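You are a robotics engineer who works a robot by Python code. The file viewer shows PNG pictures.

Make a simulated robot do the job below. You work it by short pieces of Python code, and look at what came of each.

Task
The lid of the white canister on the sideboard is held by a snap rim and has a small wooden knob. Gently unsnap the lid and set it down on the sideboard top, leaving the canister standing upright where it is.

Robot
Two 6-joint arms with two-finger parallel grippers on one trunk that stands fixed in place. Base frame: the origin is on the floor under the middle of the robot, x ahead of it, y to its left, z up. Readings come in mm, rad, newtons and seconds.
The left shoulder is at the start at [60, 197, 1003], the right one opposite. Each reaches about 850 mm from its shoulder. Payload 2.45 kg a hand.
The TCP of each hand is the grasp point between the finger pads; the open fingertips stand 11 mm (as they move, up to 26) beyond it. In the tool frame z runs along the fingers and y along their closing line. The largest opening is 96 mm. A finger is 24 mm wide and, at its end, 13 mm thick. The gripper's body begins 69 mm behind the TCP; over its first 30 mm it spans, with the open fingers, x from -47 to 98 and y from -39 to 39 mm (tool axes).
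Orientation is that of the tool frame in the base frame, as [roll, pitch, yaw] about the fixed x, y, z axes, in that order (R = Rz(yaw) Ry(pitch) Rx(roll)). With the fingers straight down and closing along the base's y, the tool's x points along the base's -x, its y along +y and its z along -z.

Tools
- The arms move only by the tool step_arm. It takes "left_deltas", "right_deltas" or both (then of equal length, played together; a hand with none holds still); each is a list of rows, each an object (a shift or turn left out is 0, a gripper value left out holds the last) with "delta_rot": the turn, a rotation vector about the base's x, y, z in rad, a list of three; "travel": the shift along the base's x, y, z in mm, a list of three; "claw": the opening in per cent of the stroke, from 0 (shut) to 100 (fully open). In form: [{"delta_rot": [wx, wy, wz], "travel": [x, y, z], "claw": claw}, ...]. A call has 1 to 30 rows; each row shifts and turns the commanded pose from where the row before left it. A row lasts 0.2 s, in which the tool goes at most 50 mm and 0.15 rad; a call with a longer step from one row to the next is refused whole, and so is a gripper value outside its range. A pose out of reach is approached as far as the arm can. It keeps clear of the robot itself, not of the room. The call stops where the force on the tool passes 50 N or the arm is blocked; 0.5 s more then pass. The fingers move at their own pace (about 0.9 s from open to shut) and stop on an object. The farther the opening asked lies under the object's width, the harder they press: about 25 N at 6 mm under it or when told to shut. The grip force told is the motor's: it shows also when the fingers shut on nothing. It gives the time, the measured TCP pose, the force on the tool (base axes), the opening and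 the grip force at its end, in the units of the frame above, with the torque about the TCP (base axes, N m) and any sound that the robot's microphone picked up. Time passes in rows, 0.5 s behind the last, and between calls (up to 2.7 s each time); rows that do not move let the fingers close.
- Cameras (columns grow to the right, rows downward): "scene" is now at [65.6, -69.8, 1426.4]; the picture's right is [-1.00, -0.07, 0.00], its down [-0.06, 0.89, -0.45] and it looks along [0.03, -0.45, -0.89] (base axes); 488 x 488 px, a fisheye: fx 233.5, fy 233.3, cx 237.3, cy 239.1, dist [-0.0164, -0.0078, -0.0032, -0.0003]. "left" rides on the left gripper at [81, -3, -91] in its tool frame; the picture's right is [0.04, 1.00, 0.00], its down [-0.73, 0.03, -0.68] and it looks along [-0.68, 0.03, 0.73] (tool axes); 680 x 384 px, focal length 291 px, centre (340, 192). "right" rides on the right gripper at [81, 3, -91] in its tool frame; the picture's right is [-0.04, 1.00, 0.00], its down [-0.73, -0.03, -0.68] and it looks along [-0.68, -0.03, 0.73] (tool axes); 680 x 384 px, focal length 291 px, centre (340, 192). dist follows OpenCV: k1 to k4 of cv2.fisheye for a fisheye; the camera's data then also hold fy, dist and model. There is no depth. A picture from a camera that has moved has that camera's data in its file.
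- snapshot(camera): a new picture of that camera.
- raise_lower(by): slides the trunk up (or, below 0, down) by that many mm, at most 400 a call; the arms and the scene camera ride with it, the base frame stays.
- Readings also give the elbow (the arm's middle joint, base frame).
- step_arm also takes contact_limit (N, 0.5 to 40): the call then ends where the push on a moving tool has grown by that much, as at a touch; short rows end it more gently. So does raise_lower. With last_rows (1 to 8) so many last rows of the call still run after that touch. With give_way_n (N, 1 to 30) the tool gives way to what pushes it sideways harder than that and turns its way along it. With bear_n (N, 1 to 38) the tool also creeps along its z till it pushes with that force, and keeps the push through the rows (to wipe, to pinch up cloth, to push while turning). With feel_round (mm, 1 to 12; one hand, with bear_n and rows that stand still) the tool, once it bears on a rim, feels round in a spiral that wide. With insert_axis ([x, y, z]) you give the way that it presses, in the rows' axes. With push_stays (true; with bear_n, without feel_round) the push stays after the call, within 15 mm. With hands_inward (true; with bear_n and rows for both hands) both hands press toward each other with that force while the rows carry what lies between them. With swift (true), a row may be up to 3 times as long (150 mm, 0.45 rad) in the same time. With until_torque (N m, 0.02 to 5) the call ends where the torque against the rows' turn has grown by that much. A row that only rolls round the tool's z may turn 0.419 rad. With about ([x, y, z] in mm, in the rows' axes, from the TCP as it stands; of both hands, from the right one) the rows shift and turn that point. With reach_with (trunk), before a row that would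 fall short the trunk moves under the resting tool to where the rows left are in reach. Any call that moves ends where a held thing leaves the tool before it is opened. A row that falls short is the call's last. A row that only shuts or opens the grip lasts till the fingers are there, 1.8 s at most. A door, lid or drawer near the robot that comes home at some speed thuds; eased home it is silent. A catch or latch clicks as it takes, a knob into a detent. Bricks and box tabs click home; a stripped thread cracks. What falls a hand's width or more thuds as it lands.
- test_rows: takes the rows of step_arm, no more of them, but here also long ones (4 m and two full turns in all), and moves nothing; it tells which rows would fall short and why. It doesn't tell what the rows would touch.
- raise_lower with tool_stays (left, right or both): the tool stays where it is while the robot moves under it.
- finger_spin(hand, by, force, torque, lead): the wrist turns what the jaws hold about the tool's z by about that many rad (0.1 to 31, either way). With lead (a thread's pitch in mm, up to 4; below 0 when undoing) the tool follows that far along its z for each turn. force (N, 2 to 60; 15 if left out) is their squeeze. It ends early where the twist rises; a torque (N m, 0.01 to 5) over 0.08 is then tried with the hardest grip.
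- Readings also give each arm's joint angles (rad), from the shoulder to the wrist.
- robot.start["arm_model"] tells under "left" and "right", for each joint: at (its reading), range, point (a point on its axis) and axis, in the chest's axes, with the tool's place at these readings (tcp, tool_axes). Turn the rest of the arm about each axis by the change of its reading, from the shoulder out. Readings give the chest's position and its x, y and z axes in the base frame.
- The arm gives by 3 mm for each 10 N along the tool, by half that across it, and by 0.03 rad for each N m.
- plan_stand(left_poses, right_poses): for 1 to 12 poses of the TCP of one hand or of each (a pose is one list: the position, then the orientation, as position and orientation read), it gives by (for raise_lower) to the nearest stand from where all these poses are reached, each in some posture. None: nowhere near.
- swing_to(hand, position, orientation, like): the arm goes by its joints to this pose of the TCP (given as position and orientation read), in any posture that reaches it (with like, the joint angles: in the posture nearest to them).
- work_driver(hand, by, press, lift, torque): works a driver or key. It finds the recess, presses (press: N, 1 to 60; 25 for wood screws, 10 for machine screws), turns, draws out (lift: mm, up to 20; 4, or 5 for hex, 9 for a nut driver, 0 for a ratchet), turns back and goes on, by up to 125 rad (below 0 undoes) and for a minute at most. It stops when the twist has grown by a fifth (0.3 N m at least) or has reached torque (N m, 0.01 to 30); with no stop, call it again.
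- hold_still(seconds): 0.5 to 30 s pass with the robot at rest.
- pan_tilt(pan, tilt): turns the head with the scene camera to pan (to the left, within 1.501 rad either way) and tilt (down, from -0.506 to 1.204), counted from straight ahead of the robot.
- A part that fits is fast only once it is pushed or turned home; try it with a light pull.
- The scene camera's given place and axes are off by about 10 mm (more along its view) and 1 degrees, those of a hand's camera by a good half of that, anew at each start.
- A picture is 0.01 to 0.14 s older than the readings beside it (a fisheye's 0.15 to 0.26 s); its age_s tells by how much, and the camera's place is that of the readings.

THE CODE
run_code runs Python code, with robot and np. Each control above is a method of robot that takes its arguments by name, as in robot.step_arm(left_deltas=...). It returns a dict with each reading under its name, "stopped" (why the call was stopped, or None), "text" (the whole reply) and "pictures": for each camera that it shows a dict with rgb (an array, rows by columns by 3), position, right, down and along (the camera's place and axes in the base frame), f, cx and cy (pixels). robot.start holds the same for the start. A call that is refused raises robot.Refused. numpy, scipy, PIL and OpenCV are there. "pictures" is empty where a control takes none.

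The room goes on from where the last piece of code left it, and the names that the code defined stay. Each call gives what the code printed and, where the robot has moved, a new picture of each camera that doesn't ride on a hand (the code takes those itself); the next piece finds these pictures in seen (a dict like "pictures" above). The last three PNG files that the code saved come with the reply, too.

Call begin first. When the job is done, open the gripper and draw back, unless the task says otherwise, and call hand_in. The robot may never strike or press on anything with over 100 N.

Request:
begin()

```text
The code runs in /workdir/runs/start0.
time: 0.0
left_position: [435.3, -52.6, 1163.6]
left_orientation: [3.141, 0.001, -3.139]
left_force: [-0.2, -0.3, 0.3]
left_ft_torque: [0.0, 0.01, 0.02]
left_width: 95.9
left_gripper_force: 0.1
left_joint angles: [-0.771, 0.681, 0.0, 0.885, -0.257, 1.817, 0.74]
left_elbow: [233.9, 123.6, 1282.7]
right_position: [321.4, -339.2, 1100.3]
right_orientation: [3.141, 0.003, -3.141]
right_force: [-0.2, -0.3, 0.3]
right_ft_torque: [0.0, -0.02, 0.0]
right_width: 96.0
right_gripper_force: 0.0
right_joint angles: [0.091, -0.182, 0.0, 1.831, -0.351, 1.464, -0.058]
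right_elbow: [34.8, -309.6, 1320.7]
trunk travel left (down, up): [-478.0, 112.0]
chest position: [-0.1, -1.3, 1002.4]
chest axes: [[1.0, 0.0, -0.0004], [0.0, 1.0, 0.0], [0.0004, 0.0, 1.0]]
head pan, tilt: [-1.499, 1.101]
at 0 s; pictures: scene
```

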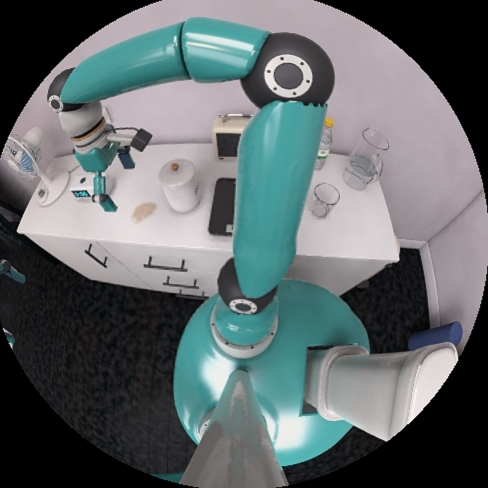

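```python
from PIL import Image
import cv2
print({k:v for k,v in robot.start.items() if k not in('pictures','text')})
def sv(p,name,s=2):
    im=Image.fromarray(p['rgb']); im=im.resize((int(im.width*s),int(im.height*s)),Image.LANCZOS); im.save(name)
for c in ['scene','left','right']:
    r=robot.snapshot(camera=c)
    p=r['pictures'][c]
    print({k:v for k,v in p.items() if k!='rgb'})
    sv(p,c+'.png',2.5 if c=='scene' else 1.5)
```

```text
{'stopped': None, 'time': 0.0, 'left_position': [435.3, -52.6, 1163.6], 'left_orientation': [3.141, 0.001, -3.139], 'left_force': [-0.2, -0.3, 0.3], 'left_ft_torque': [0.0, 0.01, 0.02], 'left_width': 95.9, 'left_gripper_force': 0.1, 'left_joint angles': [-0.771, 0.681, 0.0, 0.885, -0.257, 1.817, 0.74], 'left_elbow': [233.9, 123.6, 1282.7], 'right_position': [321.4, -339.2, 1100.3], 'right_orientation': [3.141, 0.003, -3.141], 'right_force': [-0.2, -0.3, 0.3], 'right_ft_torque': [0.0, -0.02, 0.0], 'right_width': 96.0, 'right_gripper_force': 0.0, 'right_joint angles': [0.091, -0.182, 0.0, 1.831, -0.351, 1.464, -0.058], 'right_elbow': [34.8, -309.6, 1320.7], 'trunk travel left (down, up)': [-478.0, 112.0], 'chest position': [-0.1, -1.3, 1002.4], 'chest axes': [[1.0, 0.0, -0.0004], [0.0, 1.0, 0.0], [0.0004, 0.0, 1.0]], 'head pan, tilt': [-1.499, 1.101], 'arm_model': {'left': {'at': [-0.77196, 0.6805, 0.0, 0.88541, -0.25656, 1.81619, 0.74037], 'range': [[-2.25147, 2.25147], [-1.46608, 2.05949], [0.0, 0.0], [0.03491, 2.56563], [-2.86234, 2.86234], [-2.00713, 2.00713], [-3.00197, 3.00197]], 'point': [[59.6, 143.0, -147.0], [59.6, 197.2, 1.5], [104.8, 182.6, 90.0], [230.2, 122.7, 282.0], [295.4, 75.3, 337.6], [434.3, -51.4, 385.0], [434.4, -51.5, 315.0]], 'axis': [[-0.0004, 0.3429, 0.9394], [0.6977, 0.673, -0.2454], [0.0, 0.0, 0.0], [0.6977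, 0.673, -0.2454], [-0.7164, 0.6536, -0.2441], [0.6739, 0.7388, 0.0006], [-0.0013, 0.0004, 1.0]], 'slides': [False, False, False, False, False, False, False], 'tcp': [434.6, -51.5, 163.4], 'tool_axes': [[-1.0, -0.001, -0.0013], [-0.001, 1.0, -0.0004], [0.0013, -0.0004, -1.0]]}, 'right': {'at': [0.09006, -0.18082, 0.0, 1.83102, -0.35029, 1.4652, -0.05725], 'range': [[-2.25147, 2.25147], [-1.46608, 2.05949], [0.0, 0.0], [0.03491, 2.56563], [-2.86234, 2.86234], [-2.00713, 2.00713], [-3.00197, 3.00197]], 'point': [[59.6, -142.9, -147.0], [59.6, -197.2, 1.5], [41.6, -229.5, 94.9], [34.3, -310.1, 317.7], [127.7, -327.7, 341.2], [320.2, -338.8, 320.9], [320.3, -338.8, 250.9]], 'axis': [[0.0004, 0.3429, -0.9394], [0.0899, 0.9356, 0.3415], [0.0, 0.0, 0.0], [0.0899, 0.9356, 0.3415], [0.9929, -0.0571, -0.105], [0.0574, 0.9984, 0.0002], [0.0005, 0.0002, -1.0]], 'slides': [False, False, False, False, False, False, False], 'tcp': [320.3, -338.7, 99.3], 'tool_axes': [[-1.0, 0.0002, -0.0005], [0.0002, 1.0, 0.0002], [0.0005, 0.0002, -1.0]]}}}
{'position': array([  65.6,  -69.8, 1426.4]), 'right': array([-9.975e-01, -7.080e-02,  4.000e-04]), 'down': array([-0.0633,  0.8892, -0.4531]), 'along': array([ 0.0317, -0.452 , -0.8914]), 'f': 233.5, 'cx': 237.3, 'cy': 239.1, 'fy': 233.3, 'dist': array([-0.0164, -0.0078, -0.0032, -0.0003]), 'model': 'fisheye', 'age_s': 0.195}
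{'position': array([ 354.6,  -54.3, 1254.4]), 'right': array([-4.110e-02,  9.992e-01, -3.000e-04]), 'down': array([0.7334, 0.0303, 0.6791]), 'along': array([ 0.6786,  0.0277, -0.734 ]), 'f': 290.7, 'cx': 340.0, 'cy': 192.0, 'age_s': 0.043}
{'position': array([ 239.2, -335.7, 1189.8]), 'right': array([4.120e-02, 9.992e-01, 2.000e-04]), 'down': array([ 0.7336, -0.0304,  0.6788]), 'along': array([ 0.6783, -0.0279, -0.7343]), 'f': 290.7, 'cx': 340.0, 'cy': 192.0, 'age_s': 0.05}
at 0 s; pictures: scene.png, left.png, right.png
```

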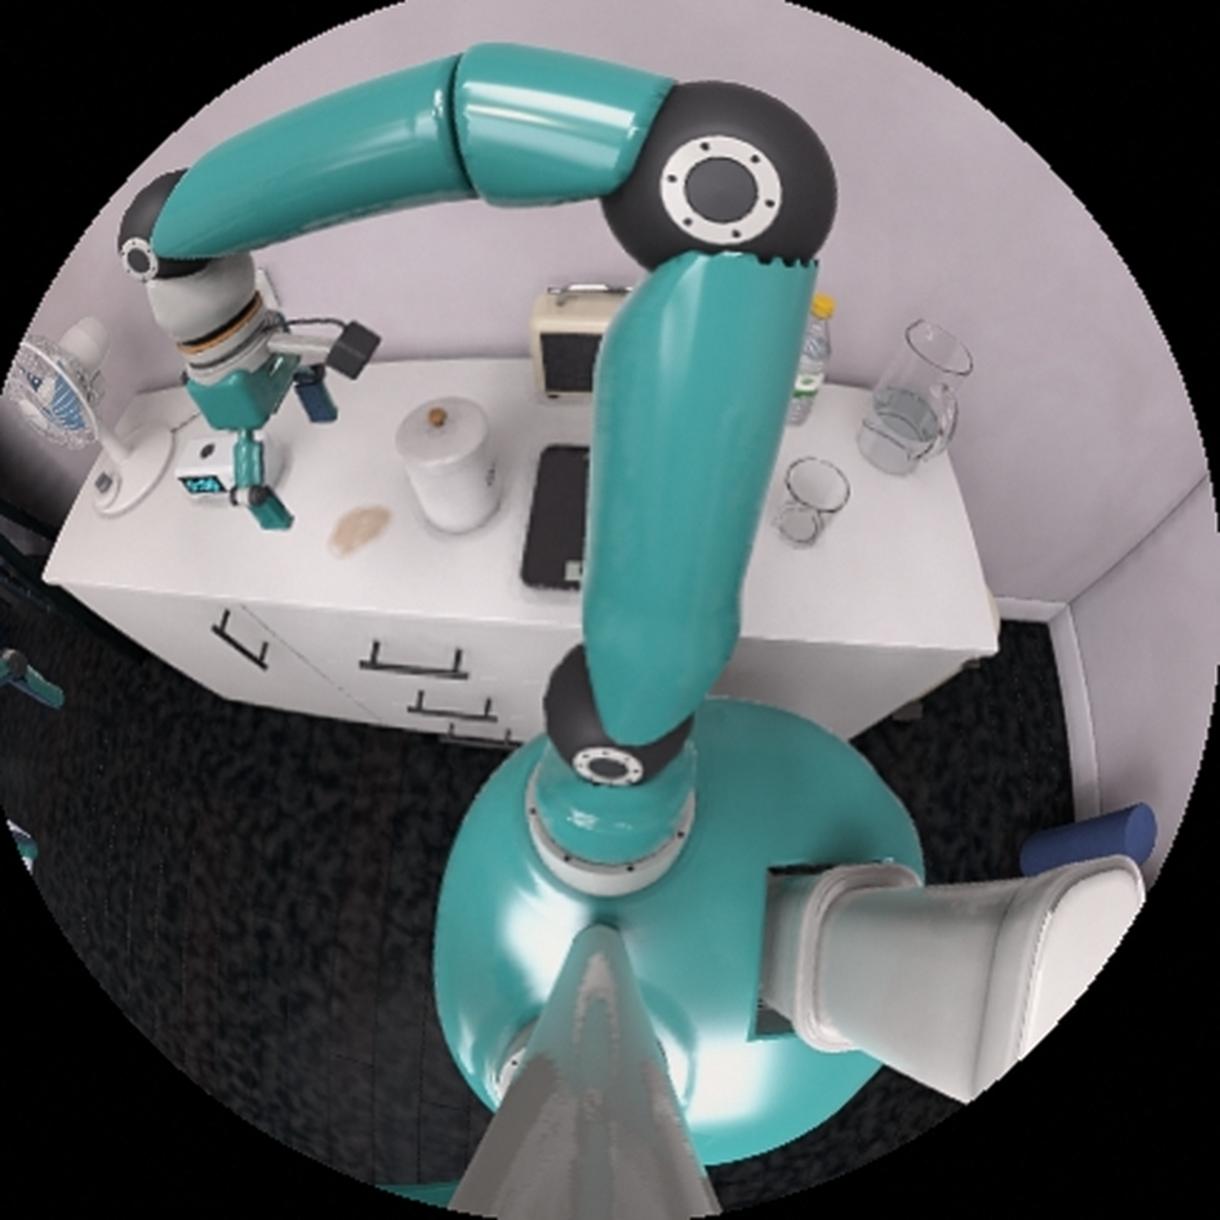

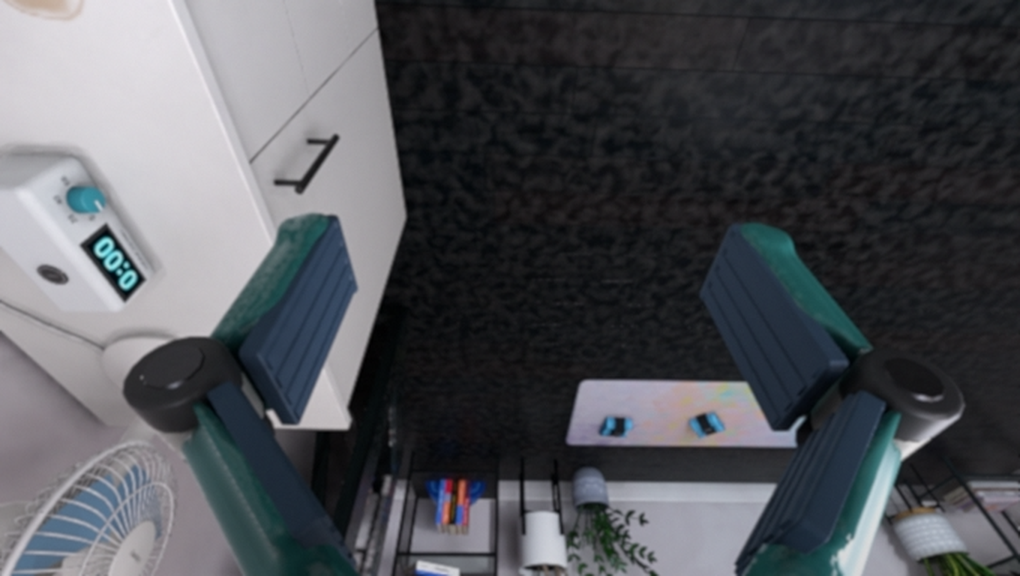

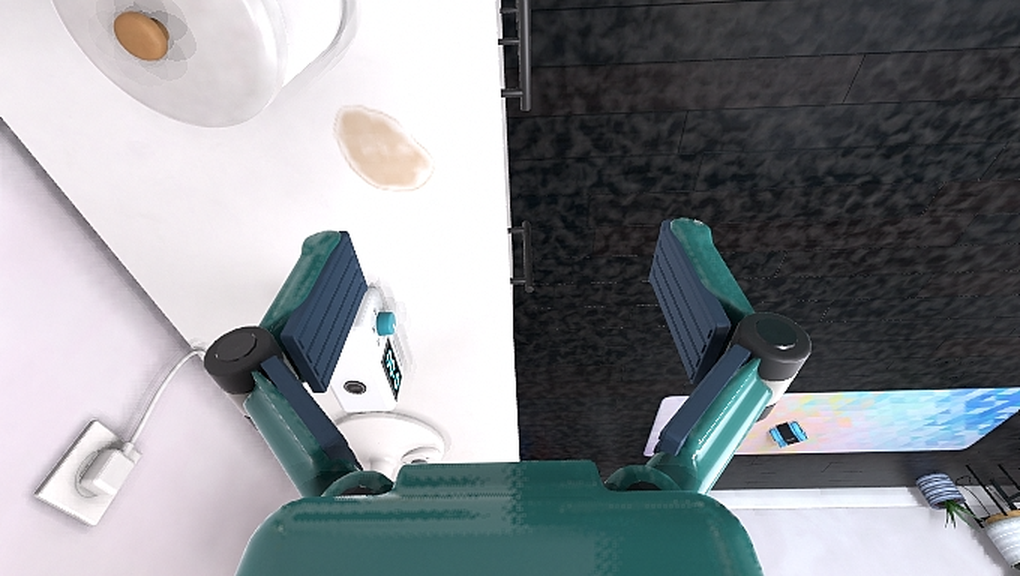

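```python
from scipy.spatial.transform import Rotation as Rot
def ray(p,u,v):
    if p.get('model')=='fisheye':
        K=np.array([[p['f'],0,p['cx']],[0,p['fy'],p['cy']],[0,0,1.]])
        x,y=(u-p['cx'])/p['f'],(v-p['cy'])/p['fy']
        td=np.hypot(x,y); th=td; k=p['dist']
        for _ in range(20):
            th=td/(1+k[0]*th**2+k[1]*th**4+k[2]*th**6+k[3]*th**8)
        d=np.array([x/td*np.sin(th),y/td*np.sin(th),np.cos(th)])
    else:
        d=np.array([(u-p['cx'])/p['f'],(v-p['cy'])/p['f'],1.])
    w=d[0]*np.array(p['right'])+d[1]*np.array(p['down'])+d[2]*np.array(p['along'])
    return np.array(p['position'],float),w/np.linalg.norm(w)
def proj(p,X):
    d=np.atleast_2d(np.array(X,float))-p['position']
    c=np.stack([d@p['right'],d@p['down'],d@p['along']],1)
    if p.get('model')=='fisheye':
        r=np.hypot(c[:,0],c[:,1]); th=np.arctan2(r,c[:,2]); k=p['dist']
        td=th*(1+k[0]*th**2+k[1]*th**4+k[2]*th**6+k[3]*th**8)
        return np.stack([p['cx']+p['f']*td*c[:,0]/r,p['cy']+p['fy']*td*c[:,1]/r],1)
    return np.stack([p['cx']+p['f']*c[:,0]/c[:,2],p['cy']+p['f']*c[:,1]/c[:,2]],1)
def tri(rays):
    A=np.zeros((3,3));b=np.zeros(3)
    for o,d in rays:
        M=np.eye(3)-np.outer(d,d);A+=M;b+=M@o
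    X=np.linalg.solve(A,b)
    return X,[np.linalg.norm(np.cross(X-o,d)) for o,d in rays]
def onz(p,u,v,z):
    o,d=ray(p,u,v);return o+d*(z-o[2])/d[2]
P0={c:robot.snapshot(camera=c)['pictures'][c] for c in ['scene','left','right']}
S,Lp,Rp=P0['scene'],P0['left'],P0['right']
print('knob',tri([ray(S,437/2.5,416/2.5),ray(Rp,141/1.5,35/1.5)]))
print('stain',tri([ray(S,360/2.5,529/2.5),ray(Rp,382/1.5,148/1.5)]))
print('timer btn',tri([ray(S,207/2.5,451/2.5),ray(Rp,354/1.5,386/1.5),ray(Lp,52/1.5,274/1.5)]))
def crop(p,box,name,s=6):
    im=Image.fromarray(p['rgb']).crop(box); im.resize((im.width*s,im.height*s),Image.BICUBIC).save(name)
crop(S,(110,110,270,270),'c.png',7)
```

```text
knob (array([ 278.95560564, -515.06068006,  963.54197124]), [np.float64(7.687612466442151), np.float64(7.687612466442059)])
stain (array([ 404.27252138, -456.63917015,  821.01577544]), [np.float64(1.6402918500954546), np.float64(1.64029185009541)])
timer btn (array([ 692.40169885, -553.05115945,  879.65509584]), [np.float64(3.0021298847117253), np.float64(7.927182191512469), np.float64(6.579474234540005)])
at 0 s; pictures: c.png
```

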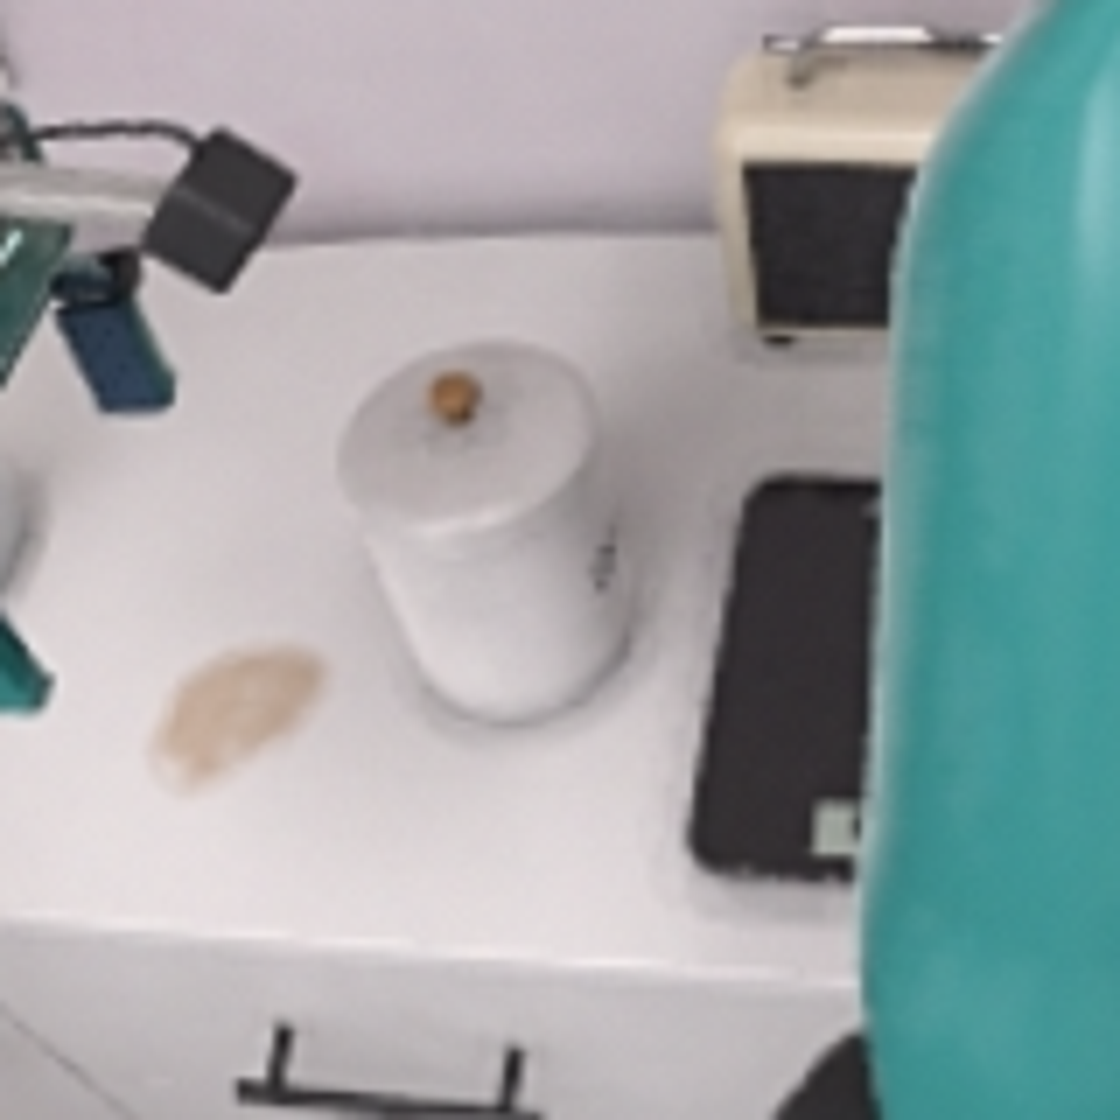

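```python
for n,(u,v) in dict(fl=(45,578),fr=(995,652),bl=(135,397),bm=(450,358),br=(925,395),scale1=(525,585),scale2=(545,447),canfront=(455,533),radio=(545,400)).items():
    print(n,onz(S,u/2.5,v/2.5,821).round())
ST={}
def upd(r):
    for k in r:
        if k not in('pictures','text'): ST[k]=r[k]
    return r
upd(robot.start)
def RR(h): return Rot.from_euler('xyz',ST[h+'_orientation'])
def PP(h): return np.array(ST[h+'_position'],float)
def rows_to(h,pos=None,R=None,claw=None,step=30,astep=0.12,n=None):
    d=np.zeros(3) if pos is None else np.array(pos,float)-PP(h)
    w=np.zeros(3) if R is None else (R*RR(h).inv()).as_rotvec()
    if n is None: n=int(max(1,np.ceil(np.linalg.norm(d)/step),np.ceil(np.linalg.norm(w)/astep)))
    row={'travel':(d/n).tolist(),'delta_rot':(w/n).tolist()}
    if claw is not None: row['claw']=claw
    return [dict(row) for _ in range(n)]
def show(r,h):
    print('stopped',r['stopped'],'| pos',r[h+'_position'],'ori',r[h+'_orientation'],'F',r[h+'_force'],'T',r[h+'_ft_torque'],'w',r[h+'_width'],'gf',r[h+'_gripper_force'],'elbow',r[h+'_elbow'],'q',r[h+'_joint angles'])
    for l in r['text'].split('\n'):
        if any(k in l.lower() for k in ['sound','short','click','thud','heard']): print('   ',l)
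def go(h,pos=None,R=None,claw=None,step=30,astep=0.12,n=None,**kw):
    rows=rows_to(h,pos,R,claw,step,astep,n)
    r=upd(robot.step_arm(**{h+'_deltas':rows},**kw)); show(r,h); return r
def down(yaw): # yaw: direction in which the camera looks (0=+x)
    return Rot.from_euler('xyz',[np.pi,0,np.pi+yaw])
rows=rows_to('right',[290,-400,1110],down(-np.pi/2))
print(robot.test_rows(right_deltas=rows)['text'])
```

```text
fl [1090. -346.  821.]
fr [-455. -334.  821.]
bl [1100. -788.  821.]
bm [ 353. -801.  821.]
br [-468. -819.  821.]
scale1 [ 169. -388.  821.]
scale2 [ 170. -605.  821.]
canfront [ 268. -456.  821.]
radio [ 182. -700.  821.]
every row is in reach
at 0 s; pictures: scene
```

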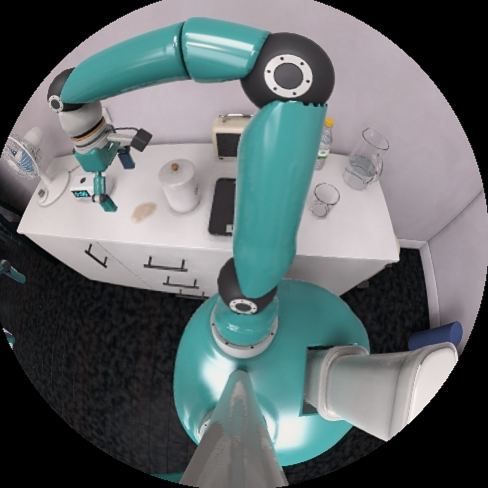

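```python
go('right',[290,-400,1110],down(-np.pi/2))
A=robot.snapshot(camera='right')['pictures']['right']; sv(A,'a.png',2)
go('right',[290,-440,1050],down(-np.pi/2))
B=robot.snapshot(camera='right')['pictures']['right']; sv(B,'b.png',2)
```

```text
stopped None | pos [289.9, -399.9, 1108.6] ori [3.139, -0.003, 1.573] F [-0.6, -0.6, 0.4] T [-0.01, 0.01, 0.02] w 96.0 gf 0.0 elbow [21.0, -300.0, 1322.4] q [0.33, -0.23, 0.0, 1.768, -0.326, 1.491, 1.246]
stopped None | pos [290.6, -438.6, 1051.7] ori [3.14, 0.0, 1.564] F [-1.0, 0.1, 0.0] T [0.01, 0.02, 0.01] w 96.0 gf 0.0 elbow [40.5, -303.6, 1323.1] q [0.531, -0.169, 0.0, 1.859, -0.312, 1.283, 1.11]
at 5 s; pictures: scene, a.png, b.png
```

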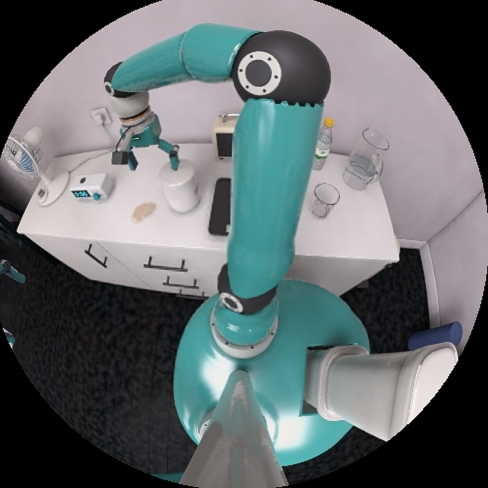

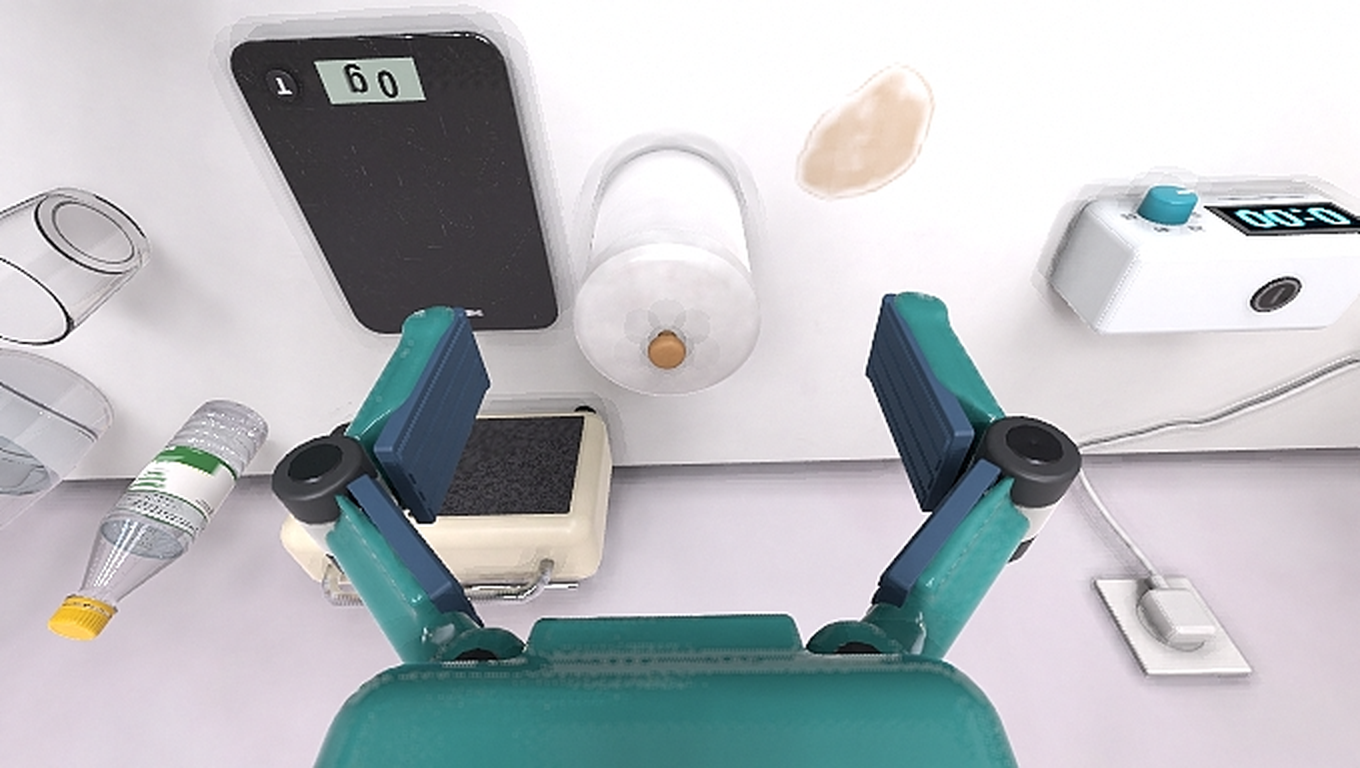

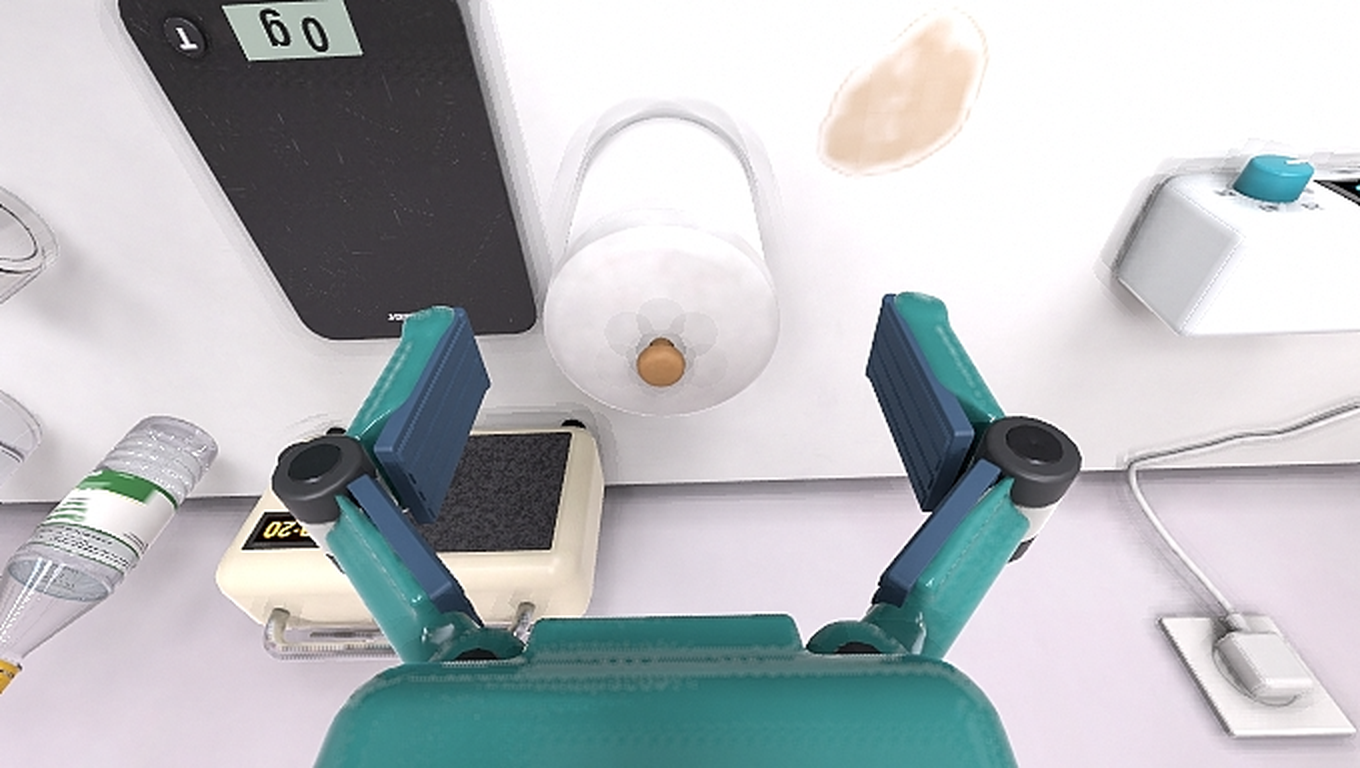

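```python
K,e=tri([ray(A,667/2,350/2),ray(B,661/2,363/2),ray(Rp,94,23.3)]);print(K,e)
print(tri([ray(A,667/2,350/2),ray(B,661/2,363/2)]))
print('timer btn',tri([ray(A,1275/2,293/2),ray(Rp,354/1.5,386/1.5)]))
print('stain',tri([ray(A,866/2,134/2),ray(B,903/2,95/2),ray(Rp,382/1.5,148/1.5)]))
print('T',tri([ray(A,282/2,85/2),ray(B,185/2,38/2)]))
for p,l,r_,v in[(A,575,760,315),(B,544,779,315)]:
    for z in (940,950,960):
        a,b=onz(p,l/2,v/2,z),onz(p,r_/2,v/2,z);print(z,a.round(),b.round(),np.linalg.norm(a-b))
crop(B,(250,30,410,220),'c.png',6)
crop(Rp,(0,0,260,130),'d.png',5)
```

```text
[ 280.13668527 -497.09565545  978.87279919] [np.float64(1.794957866975477), np.float64(0.6586010219880795), np.float64(1.1370849143169641)]
(array([ 276.93128434, -536.1922588 ,  932.86346101]), [np.float64(0.7720228698164298), np.float64(0.7720228698164154)])
timer btn (array([ 635.0715126 , -523.52462884,  912.21895609]), [np.float64(0.5951968304913043), np.float64(0.5951968304912502)])
stain (array([ 405.02455795, -456.36695753,  821.51765851]), [np.float64(1.2195887923451754), np.float64(1.9369389411549005), np.float64(0.7283427151156424)])
T (array([  45.25147725, -416.46434546,  811.88022079]), [np.float64(0.13753753114383926), np.float64(0.13753753114393572)])
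940 [ 229. -504.  940.] [ 330. -508.  940.] 101.09752457038111
950 [ 231. -497.  950.] [ 329. -501.  950.] 97.20616488714859
960 [ 234. -490.  960.] [ 327. -494.  960.] 93.31480520391605
940 [ 229. -501.  940.] [ 328. -505.  940.] 99.12170897115237
950 [ 233. -493.  950.] [ 327. -498.  950.] 94.16314424022931
960 [ 236. -486.  960.] [ 325. -491.  960.] 89.20457950930623
at 5 s; pictures: c.png, d.png
```

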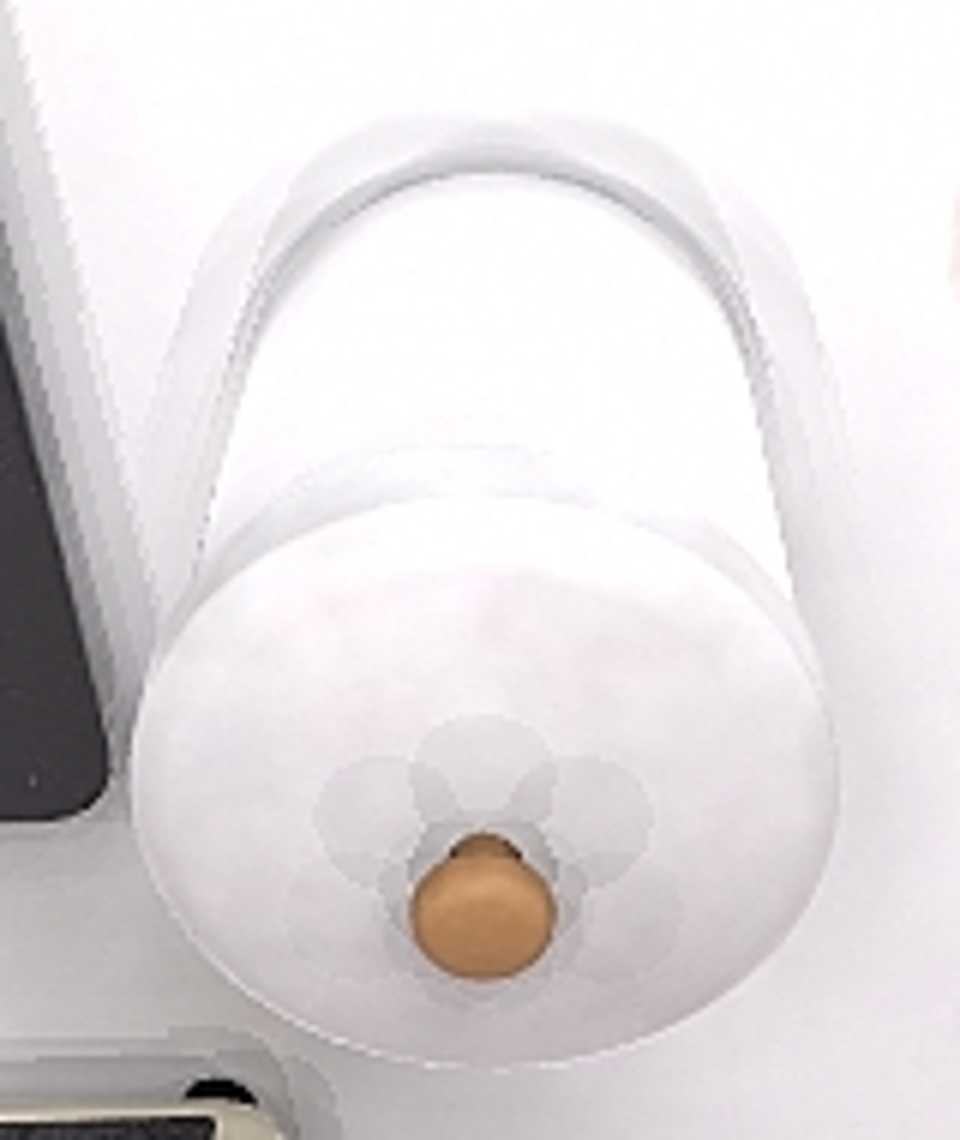

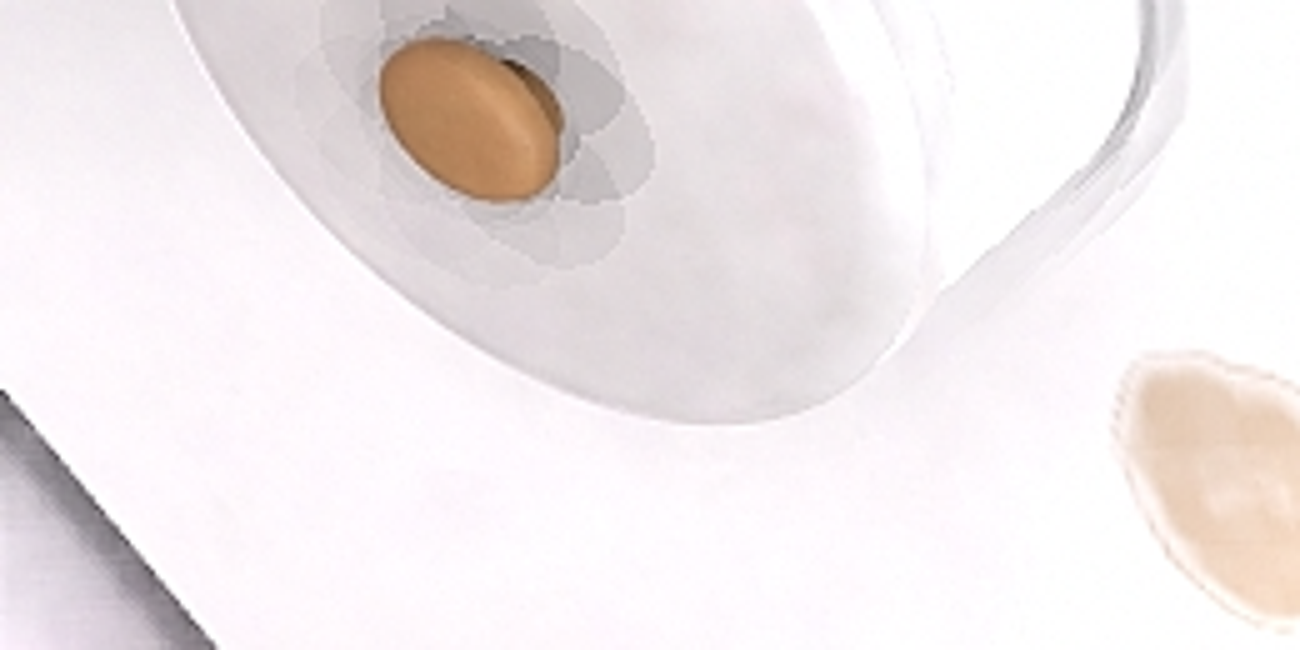

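```python
V=[]
def grab(h):
    r=upd(robot.snapshot(camera=h)); p=dict(r['pictures'][h]); p['tcp']=PP(h); p['R']=RR(h); return p
V.append(grab('right'))
for pos,yaw in [([380,-470,1060],-2.2),([380,-520,1070],-3.0),([300,-420,1080],-2.0),([200,-440,1080],-0.9),([200,-500,1060],-0.1),([280,-470,1040],-0.8)]:
    rows=rows_to('right',pos,down(yaw))
    t=robot.test_rows(right_deltas=rows)['text']
    if 'every row' not in t: print(pos,t); continue
    go('right',pos,down(yaw)); robot.hold_still(seconds=0.5)
    V.append(grab('right'))
im=Image.new('RGB',(1360,384*4))
for i,p in enumerate(V): im.paste(Image.fromarray(p['rgb']),((i%2)*680,(i//2)*384))
im.save('a.png')
```

```text
stopped None | pos [380.5, -471.5, 1060.0] ori [-3.138, 0.005, 0.944] F [0.5, 0.3, 0.2] T [0.05, -0.05, 0.01] w 96.0 gf 0.0 elbow [125.2, -339.9, 1302.0] q [0.464, 0.113, 0.0, 1.485, -0.321, 1.396, 1.766]
stopped None | pos [378.1, -517.9, 1070.1] ori [-3.136, -0.004, 0.141] F [-0.1, 0.1, -0.4] T [-0.01, -0.02, 0.01] w 96.0 gf 0.0 elbow [142.7, -357.1, 1287.7] q [0.569, 0.183, 0.0, 1.297, -0.288, 1.471, 2.429]
stopped None | pos [300.2, -419.2, 1080.3] ori [3.133, 0.004, 1.143] F [-1.2, 0.0, 0.0] T [0.01, -0.03, -0.02] w 96.0 gf 0.0 elbow [34.1, -302.7, 1322.9] q [0.417, -0.183, 0.0, 1.799, -0.328, 1.381, 1.62]
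stopped None | pos [200.7, -442.0, 1079.5] ori [3.141, -0.007, 2.238] F [-0.2, 0.1, 0.1] T [-0.01, 0.0, -0.02] w 96.0 gf 0.0 elbow [-11.2, -247.4, 1328.4] q [0.735, -0.387, 0.0, 1.934, -0.262, 1.368, 0.192]
stopped None | pos [200.8, -500.4, 1059.8] ori [3.141, 0.0, 3.047] F [0.4, 1.0, -0.8] T [0.02, 0.03, -0.01] w 96.0 gf 0.2 elbow [33.5, -270.9, 1328.6] q [0.932, -0.257, 0.0, 1.831, -0.213, 1.29, -0.806]
stopped None | pos [277.4, -468.2, 1039.4] ori [-3.137, 0.001, 2.34] F [-0.5, 0.1, -0.2] T [-0.03, 0.02, 0.01] w 96.0 gf 0.0 elbow [47.9, -306.3, 1324.6] q [0.649, -0.148, 0.0, 1.843, -0.298, 1.243, 0.22]
at 19 s; pictures: scene, a.png
```

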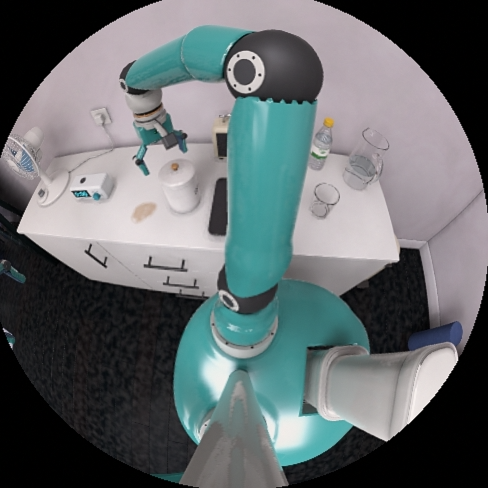

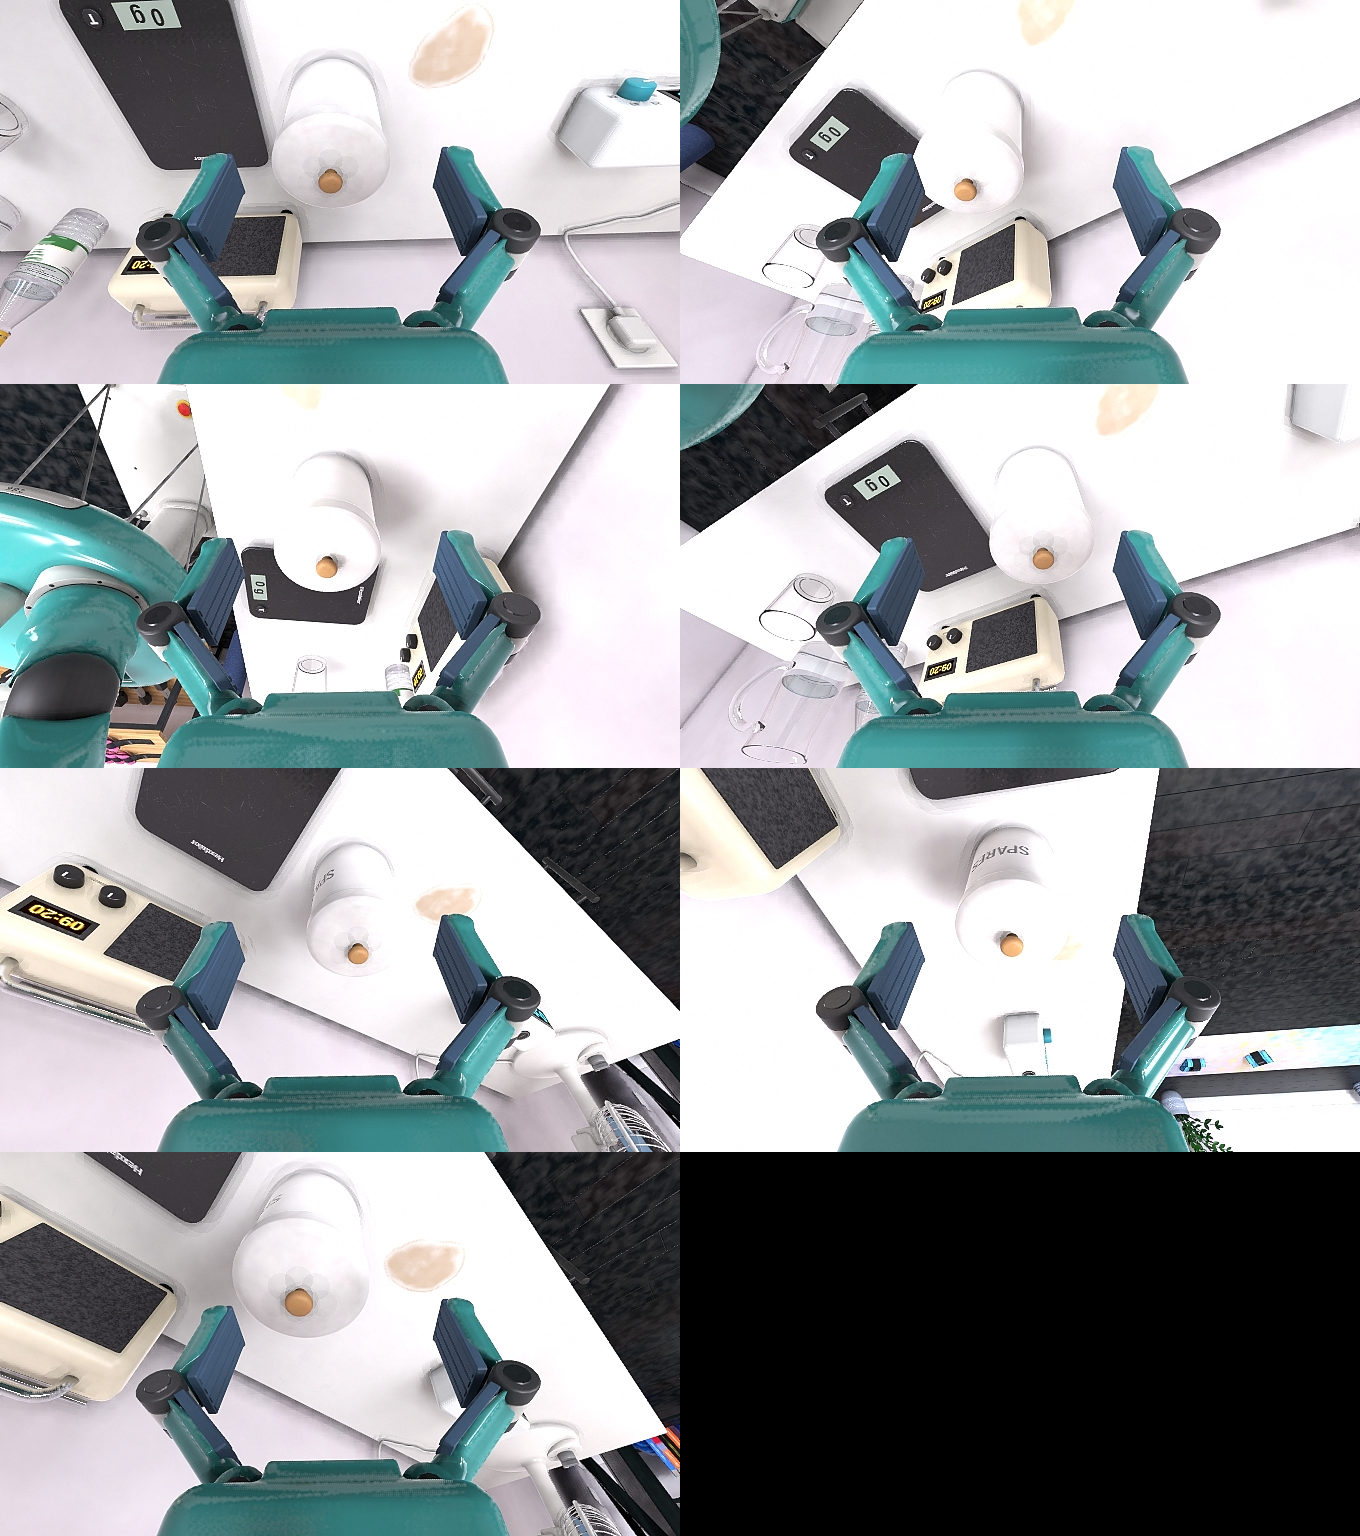

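```python
from scipy.optimize import least_squares
from scipy import ndimage as ndi
def knobpx(p,near):
    rgb=p['rgb'].astype(int)
    m=(rgb[...,0]-rgb[...,2]>55)&(rgb[...,0]>rgb[...,1]+20)&(rgb[...,0]<245)
    lab,n=ndi.label(m); best=None
    for i in range(1,n+1):
        ys,xs=np.nonzero(lab==i)
        if len(xs)<30: continue
        d=np.hypot(xs.mean()-near[0],ys.mean()-near[1])
        if best is None or d<best[0]: best=(d,xs,ys)
    return best[1],best[2]
VV=V+[A,Rp]
sift=cv2.SIFT_create(nfeatures=3000,contrastThreshold=0.02)
med=np.stack([p['rgb'] for p in VV]).astype(float)
gm=np.zeros((384,680),np.uint8)
cv2.fillPoly(gm,[np.array([[195,145],[240,145],[255,195],[230,262],[262,302],[410,300],[455,255],[425,190],[438,138],[485,138],[548,215],[545,260],[490,330],[520,384],[148,384],[180,325],[128,245]])],1)
feats=[]
for p in VV:
    g=cv2.cvtColor(p['rgb'],cv2.COLOR_RGB2GRAY); g2=cv2.resize(g,None,fx=2,fy=2,interpolation=cv2.INTER_CUBIC)
    kp,de=sift.detectAndCompute(g2,cv2.resize((1-gm)*255,None,fx=2,fy=2))
    feats.append((np.array([(np.array(k.pt)+0.5)/2 for k in kp]),de))
M=[]
bf=cv2.BFMatcher()
for i in range(len(VV)):
    for j in range(i+1,len(VV)):
        c=0
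        for m,n in bf.knnMatch(feats[i][1],feats[j][1],k=2):
            if m.distance<0.7*n.distance:
                a,b=feats[i][0][m.queryIdx],feats[j][0][m.trainIdx]
                X,e=tri([ray(VV[i],*a),ray(VV[j],*b)])
                if e[0]<8 and 700<X[2]<1150 and -850<X[1]<-300: M.append((i,j,a,b)); c+=1
        if c: print(i,j,c,end=' | ')
def corr(p,x):
    B_=np.stack([p['right'],p['down'],p['along']],1)
    q=dict(p); q['position']=p['position']+B_@x[:3]
    B2=B_@Rot.from_rotvec(x[3:6]).as_matrix()
    q['right'],q['down'],q['along']=B2.T
    return q
kp=[]
for p in VV:
    xs,ys=knobpx(p,proj(p,K)[0]); kp.append((xs.mean()+.5,ys.mean()+.5))
def res(x):
    Q=[corr(p,x) for p in VV]; out=[]
    for i,j,a,b in M:
        (o1,d1),(o2,d2)=ray(Q[i],*a),ray(Q[j],*b)
        n=np.cross(d1,d2); n/=np.linalg.norm(n); out.append((o2-o1)@n*291/400)
    for q,k in zip(Q,kp): out+=list(2*(proj(q,x[6:9])[0]-k))
    out+=list(x[:3]/8)+list(x[3:6]/0.012)
    return np.array(out)
s=least_squares(res,np.r_[np.zeros(6),K],loss='soft_l1',x_scale=[1,1,1,.003,.003,.003,1,1,1])
print();print(s.x.round(4),np.median(abs(s.fun)),len(M)); print(s.fun[len(M):].round(1))
xr=s.x[:6]; K=s.x[6:9]
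```

```text
0 1 15 | 0 2 4 | 0 3 35 | 0 4 3 | 0 5 3 | 0 6 11 | 0 7 124 | 0 8 11 | 1 2 21 | 1 3 61 | 1 4 1 | 1 5 3 | 1 6 5 | 1 7 27 | 1 8 1 | 2 3 11 | 2 4 3 | 2 6 7 | 2 7 8 | 3 4 18 | 3 5 12 | 3 6 7 | 3 7 45 | 3 8 7 | 4 5 6 | 4 6 47 | 4 7 2 | 4 8 4 | 5 6 4 | 5 7 8 | 6 7 8 | 7 8 15 | 
[ 2.221800e+00 -4.025200e+00  9.860000e-02  1.290000e-02 -5.400000e-03
  5.900000e-03  2.792023e+02 -5.173690e+02  9.447108e+02] 0.971263289725564 537
[ 0.9  1.3 -2.3 -1.6  0.2 -1.3  1.4  0.5 -0.9 -2.7  6.7  1.  -2.8 -5.9
 -0.3  0.  -1.   1.   0.3 -0.5  0.   1.1 -0.4  0.5]
at 19 s; pictures: none, as the robot has not moved
```

```python
Q=[corr(p,xr) for p in VV]
pts=[]
for i,j,a,b in M:
    r1,r2=ray(Q[i],*a),ray(Q[j],*b)
    X,e=tri([r1,r2]); ang=np.degrees(np.arccos(r1[1]@r2[1]))
    if ang>12 and e[0]<1.5: pts.append(X)
pts=np.array(pts)
sel=pts[(pts[:,0]<170)&(pts[:,0]>0)&(pts[:,1]>-620)]
print('scale z',np.percentile(sel[:,2],[10,50,90]),len(sel))
def stainc(p,near):
    rgb=p['rgb'].astype(int); m=(rgb[...,0]-rgb[...,2]>14)&(rgb[...,0]>200)&(rgb[...,1]>rgb[...,2]+5)
    lab,n=ndi.label(ndi.binary_fill_holes(m)); i=lab[int(near[1]),int(near[0])]; ys,xs=np.nonzero(lab==i); return xs.mean()+.5,ys.mean()+.5,len(xs)
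rs=[]
for i in (0,4,6,7,8):
    c=stainc(Q[i],proj(Q[i],[405,-456,821])[0]); print(c); rs.append(ray(Q[i],*c[:2]))
print(tri(rs))
def circ(c,r,z,n=90):
    t=np.linspace(0,2*np.pi,n); return np.stack([c[0]+r*np.cos(t),c[1]+r*np.sin(t),np.full(n,z)],1)
def enh(rgb): return (np.clip((rgb.astype(float)-170)/85,0,1)**1.5*255).astype(np.uint8)
def overlay(qs,circs,name,s=4,half=100,e=True,cen=None):
    ims=[]
    for q in qs:
        c=proj(q,cen if cen is not None else [K[0],K[1],890])[0].astype(int)
        x0,y0=c[0]-half,c[1]-half
        im=np.array(Image.fromarray(enh(q['rgb']) if e else q['rgb']).crop((x0,y0,x0+2*half,y0+2*half)).resize((2*half*s,2*half*s),Image.BICUBIC))
        for C in circs:
            for u in proj(q,C): cv2.circle(im,(int((u[0]-x0)*s),int((u[1]-y0)*s)),1,(255,0,0),-1)
        ims.append(im)
    rows=[np.hstack(ims[i:i+2]) for i in range(0,len(ims),2)]
    Image.fromarray(np.vstack(rows)).save(name)
overlay([Q[0],Q[2],Q[3],Q[6]],[circ(K,52,925),circ(K,47,805)],'a.png')
```

```text
scale z [800.89422681 802.28670695 803.74319023] 52
(np.float64(452.2309536494406), np.float64(51.91049547149707), 3754)
(np.float64(445.37242798353907), np.float64(134.90123456790124), 1458)
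(np.float64(423.8777946191739), np.float64(114.35790071996969), 2639)
(np.float64(434.51301261829656), np.float64(69.92783911671924), 2536)
(np.float64(252.61308641975307), np.float64(99.89358024691359), 2025)
(array([ 420.21989373, -468.41666876,  777.25736383]), [np.float64(0.8371392079225441), np.float64(1.2461958541511584), np.float64(2.5999086894202863), np.float64(2.2955102389059467), np.float64(5.039219829849629)])
at 19 s; pictures: a.png
```

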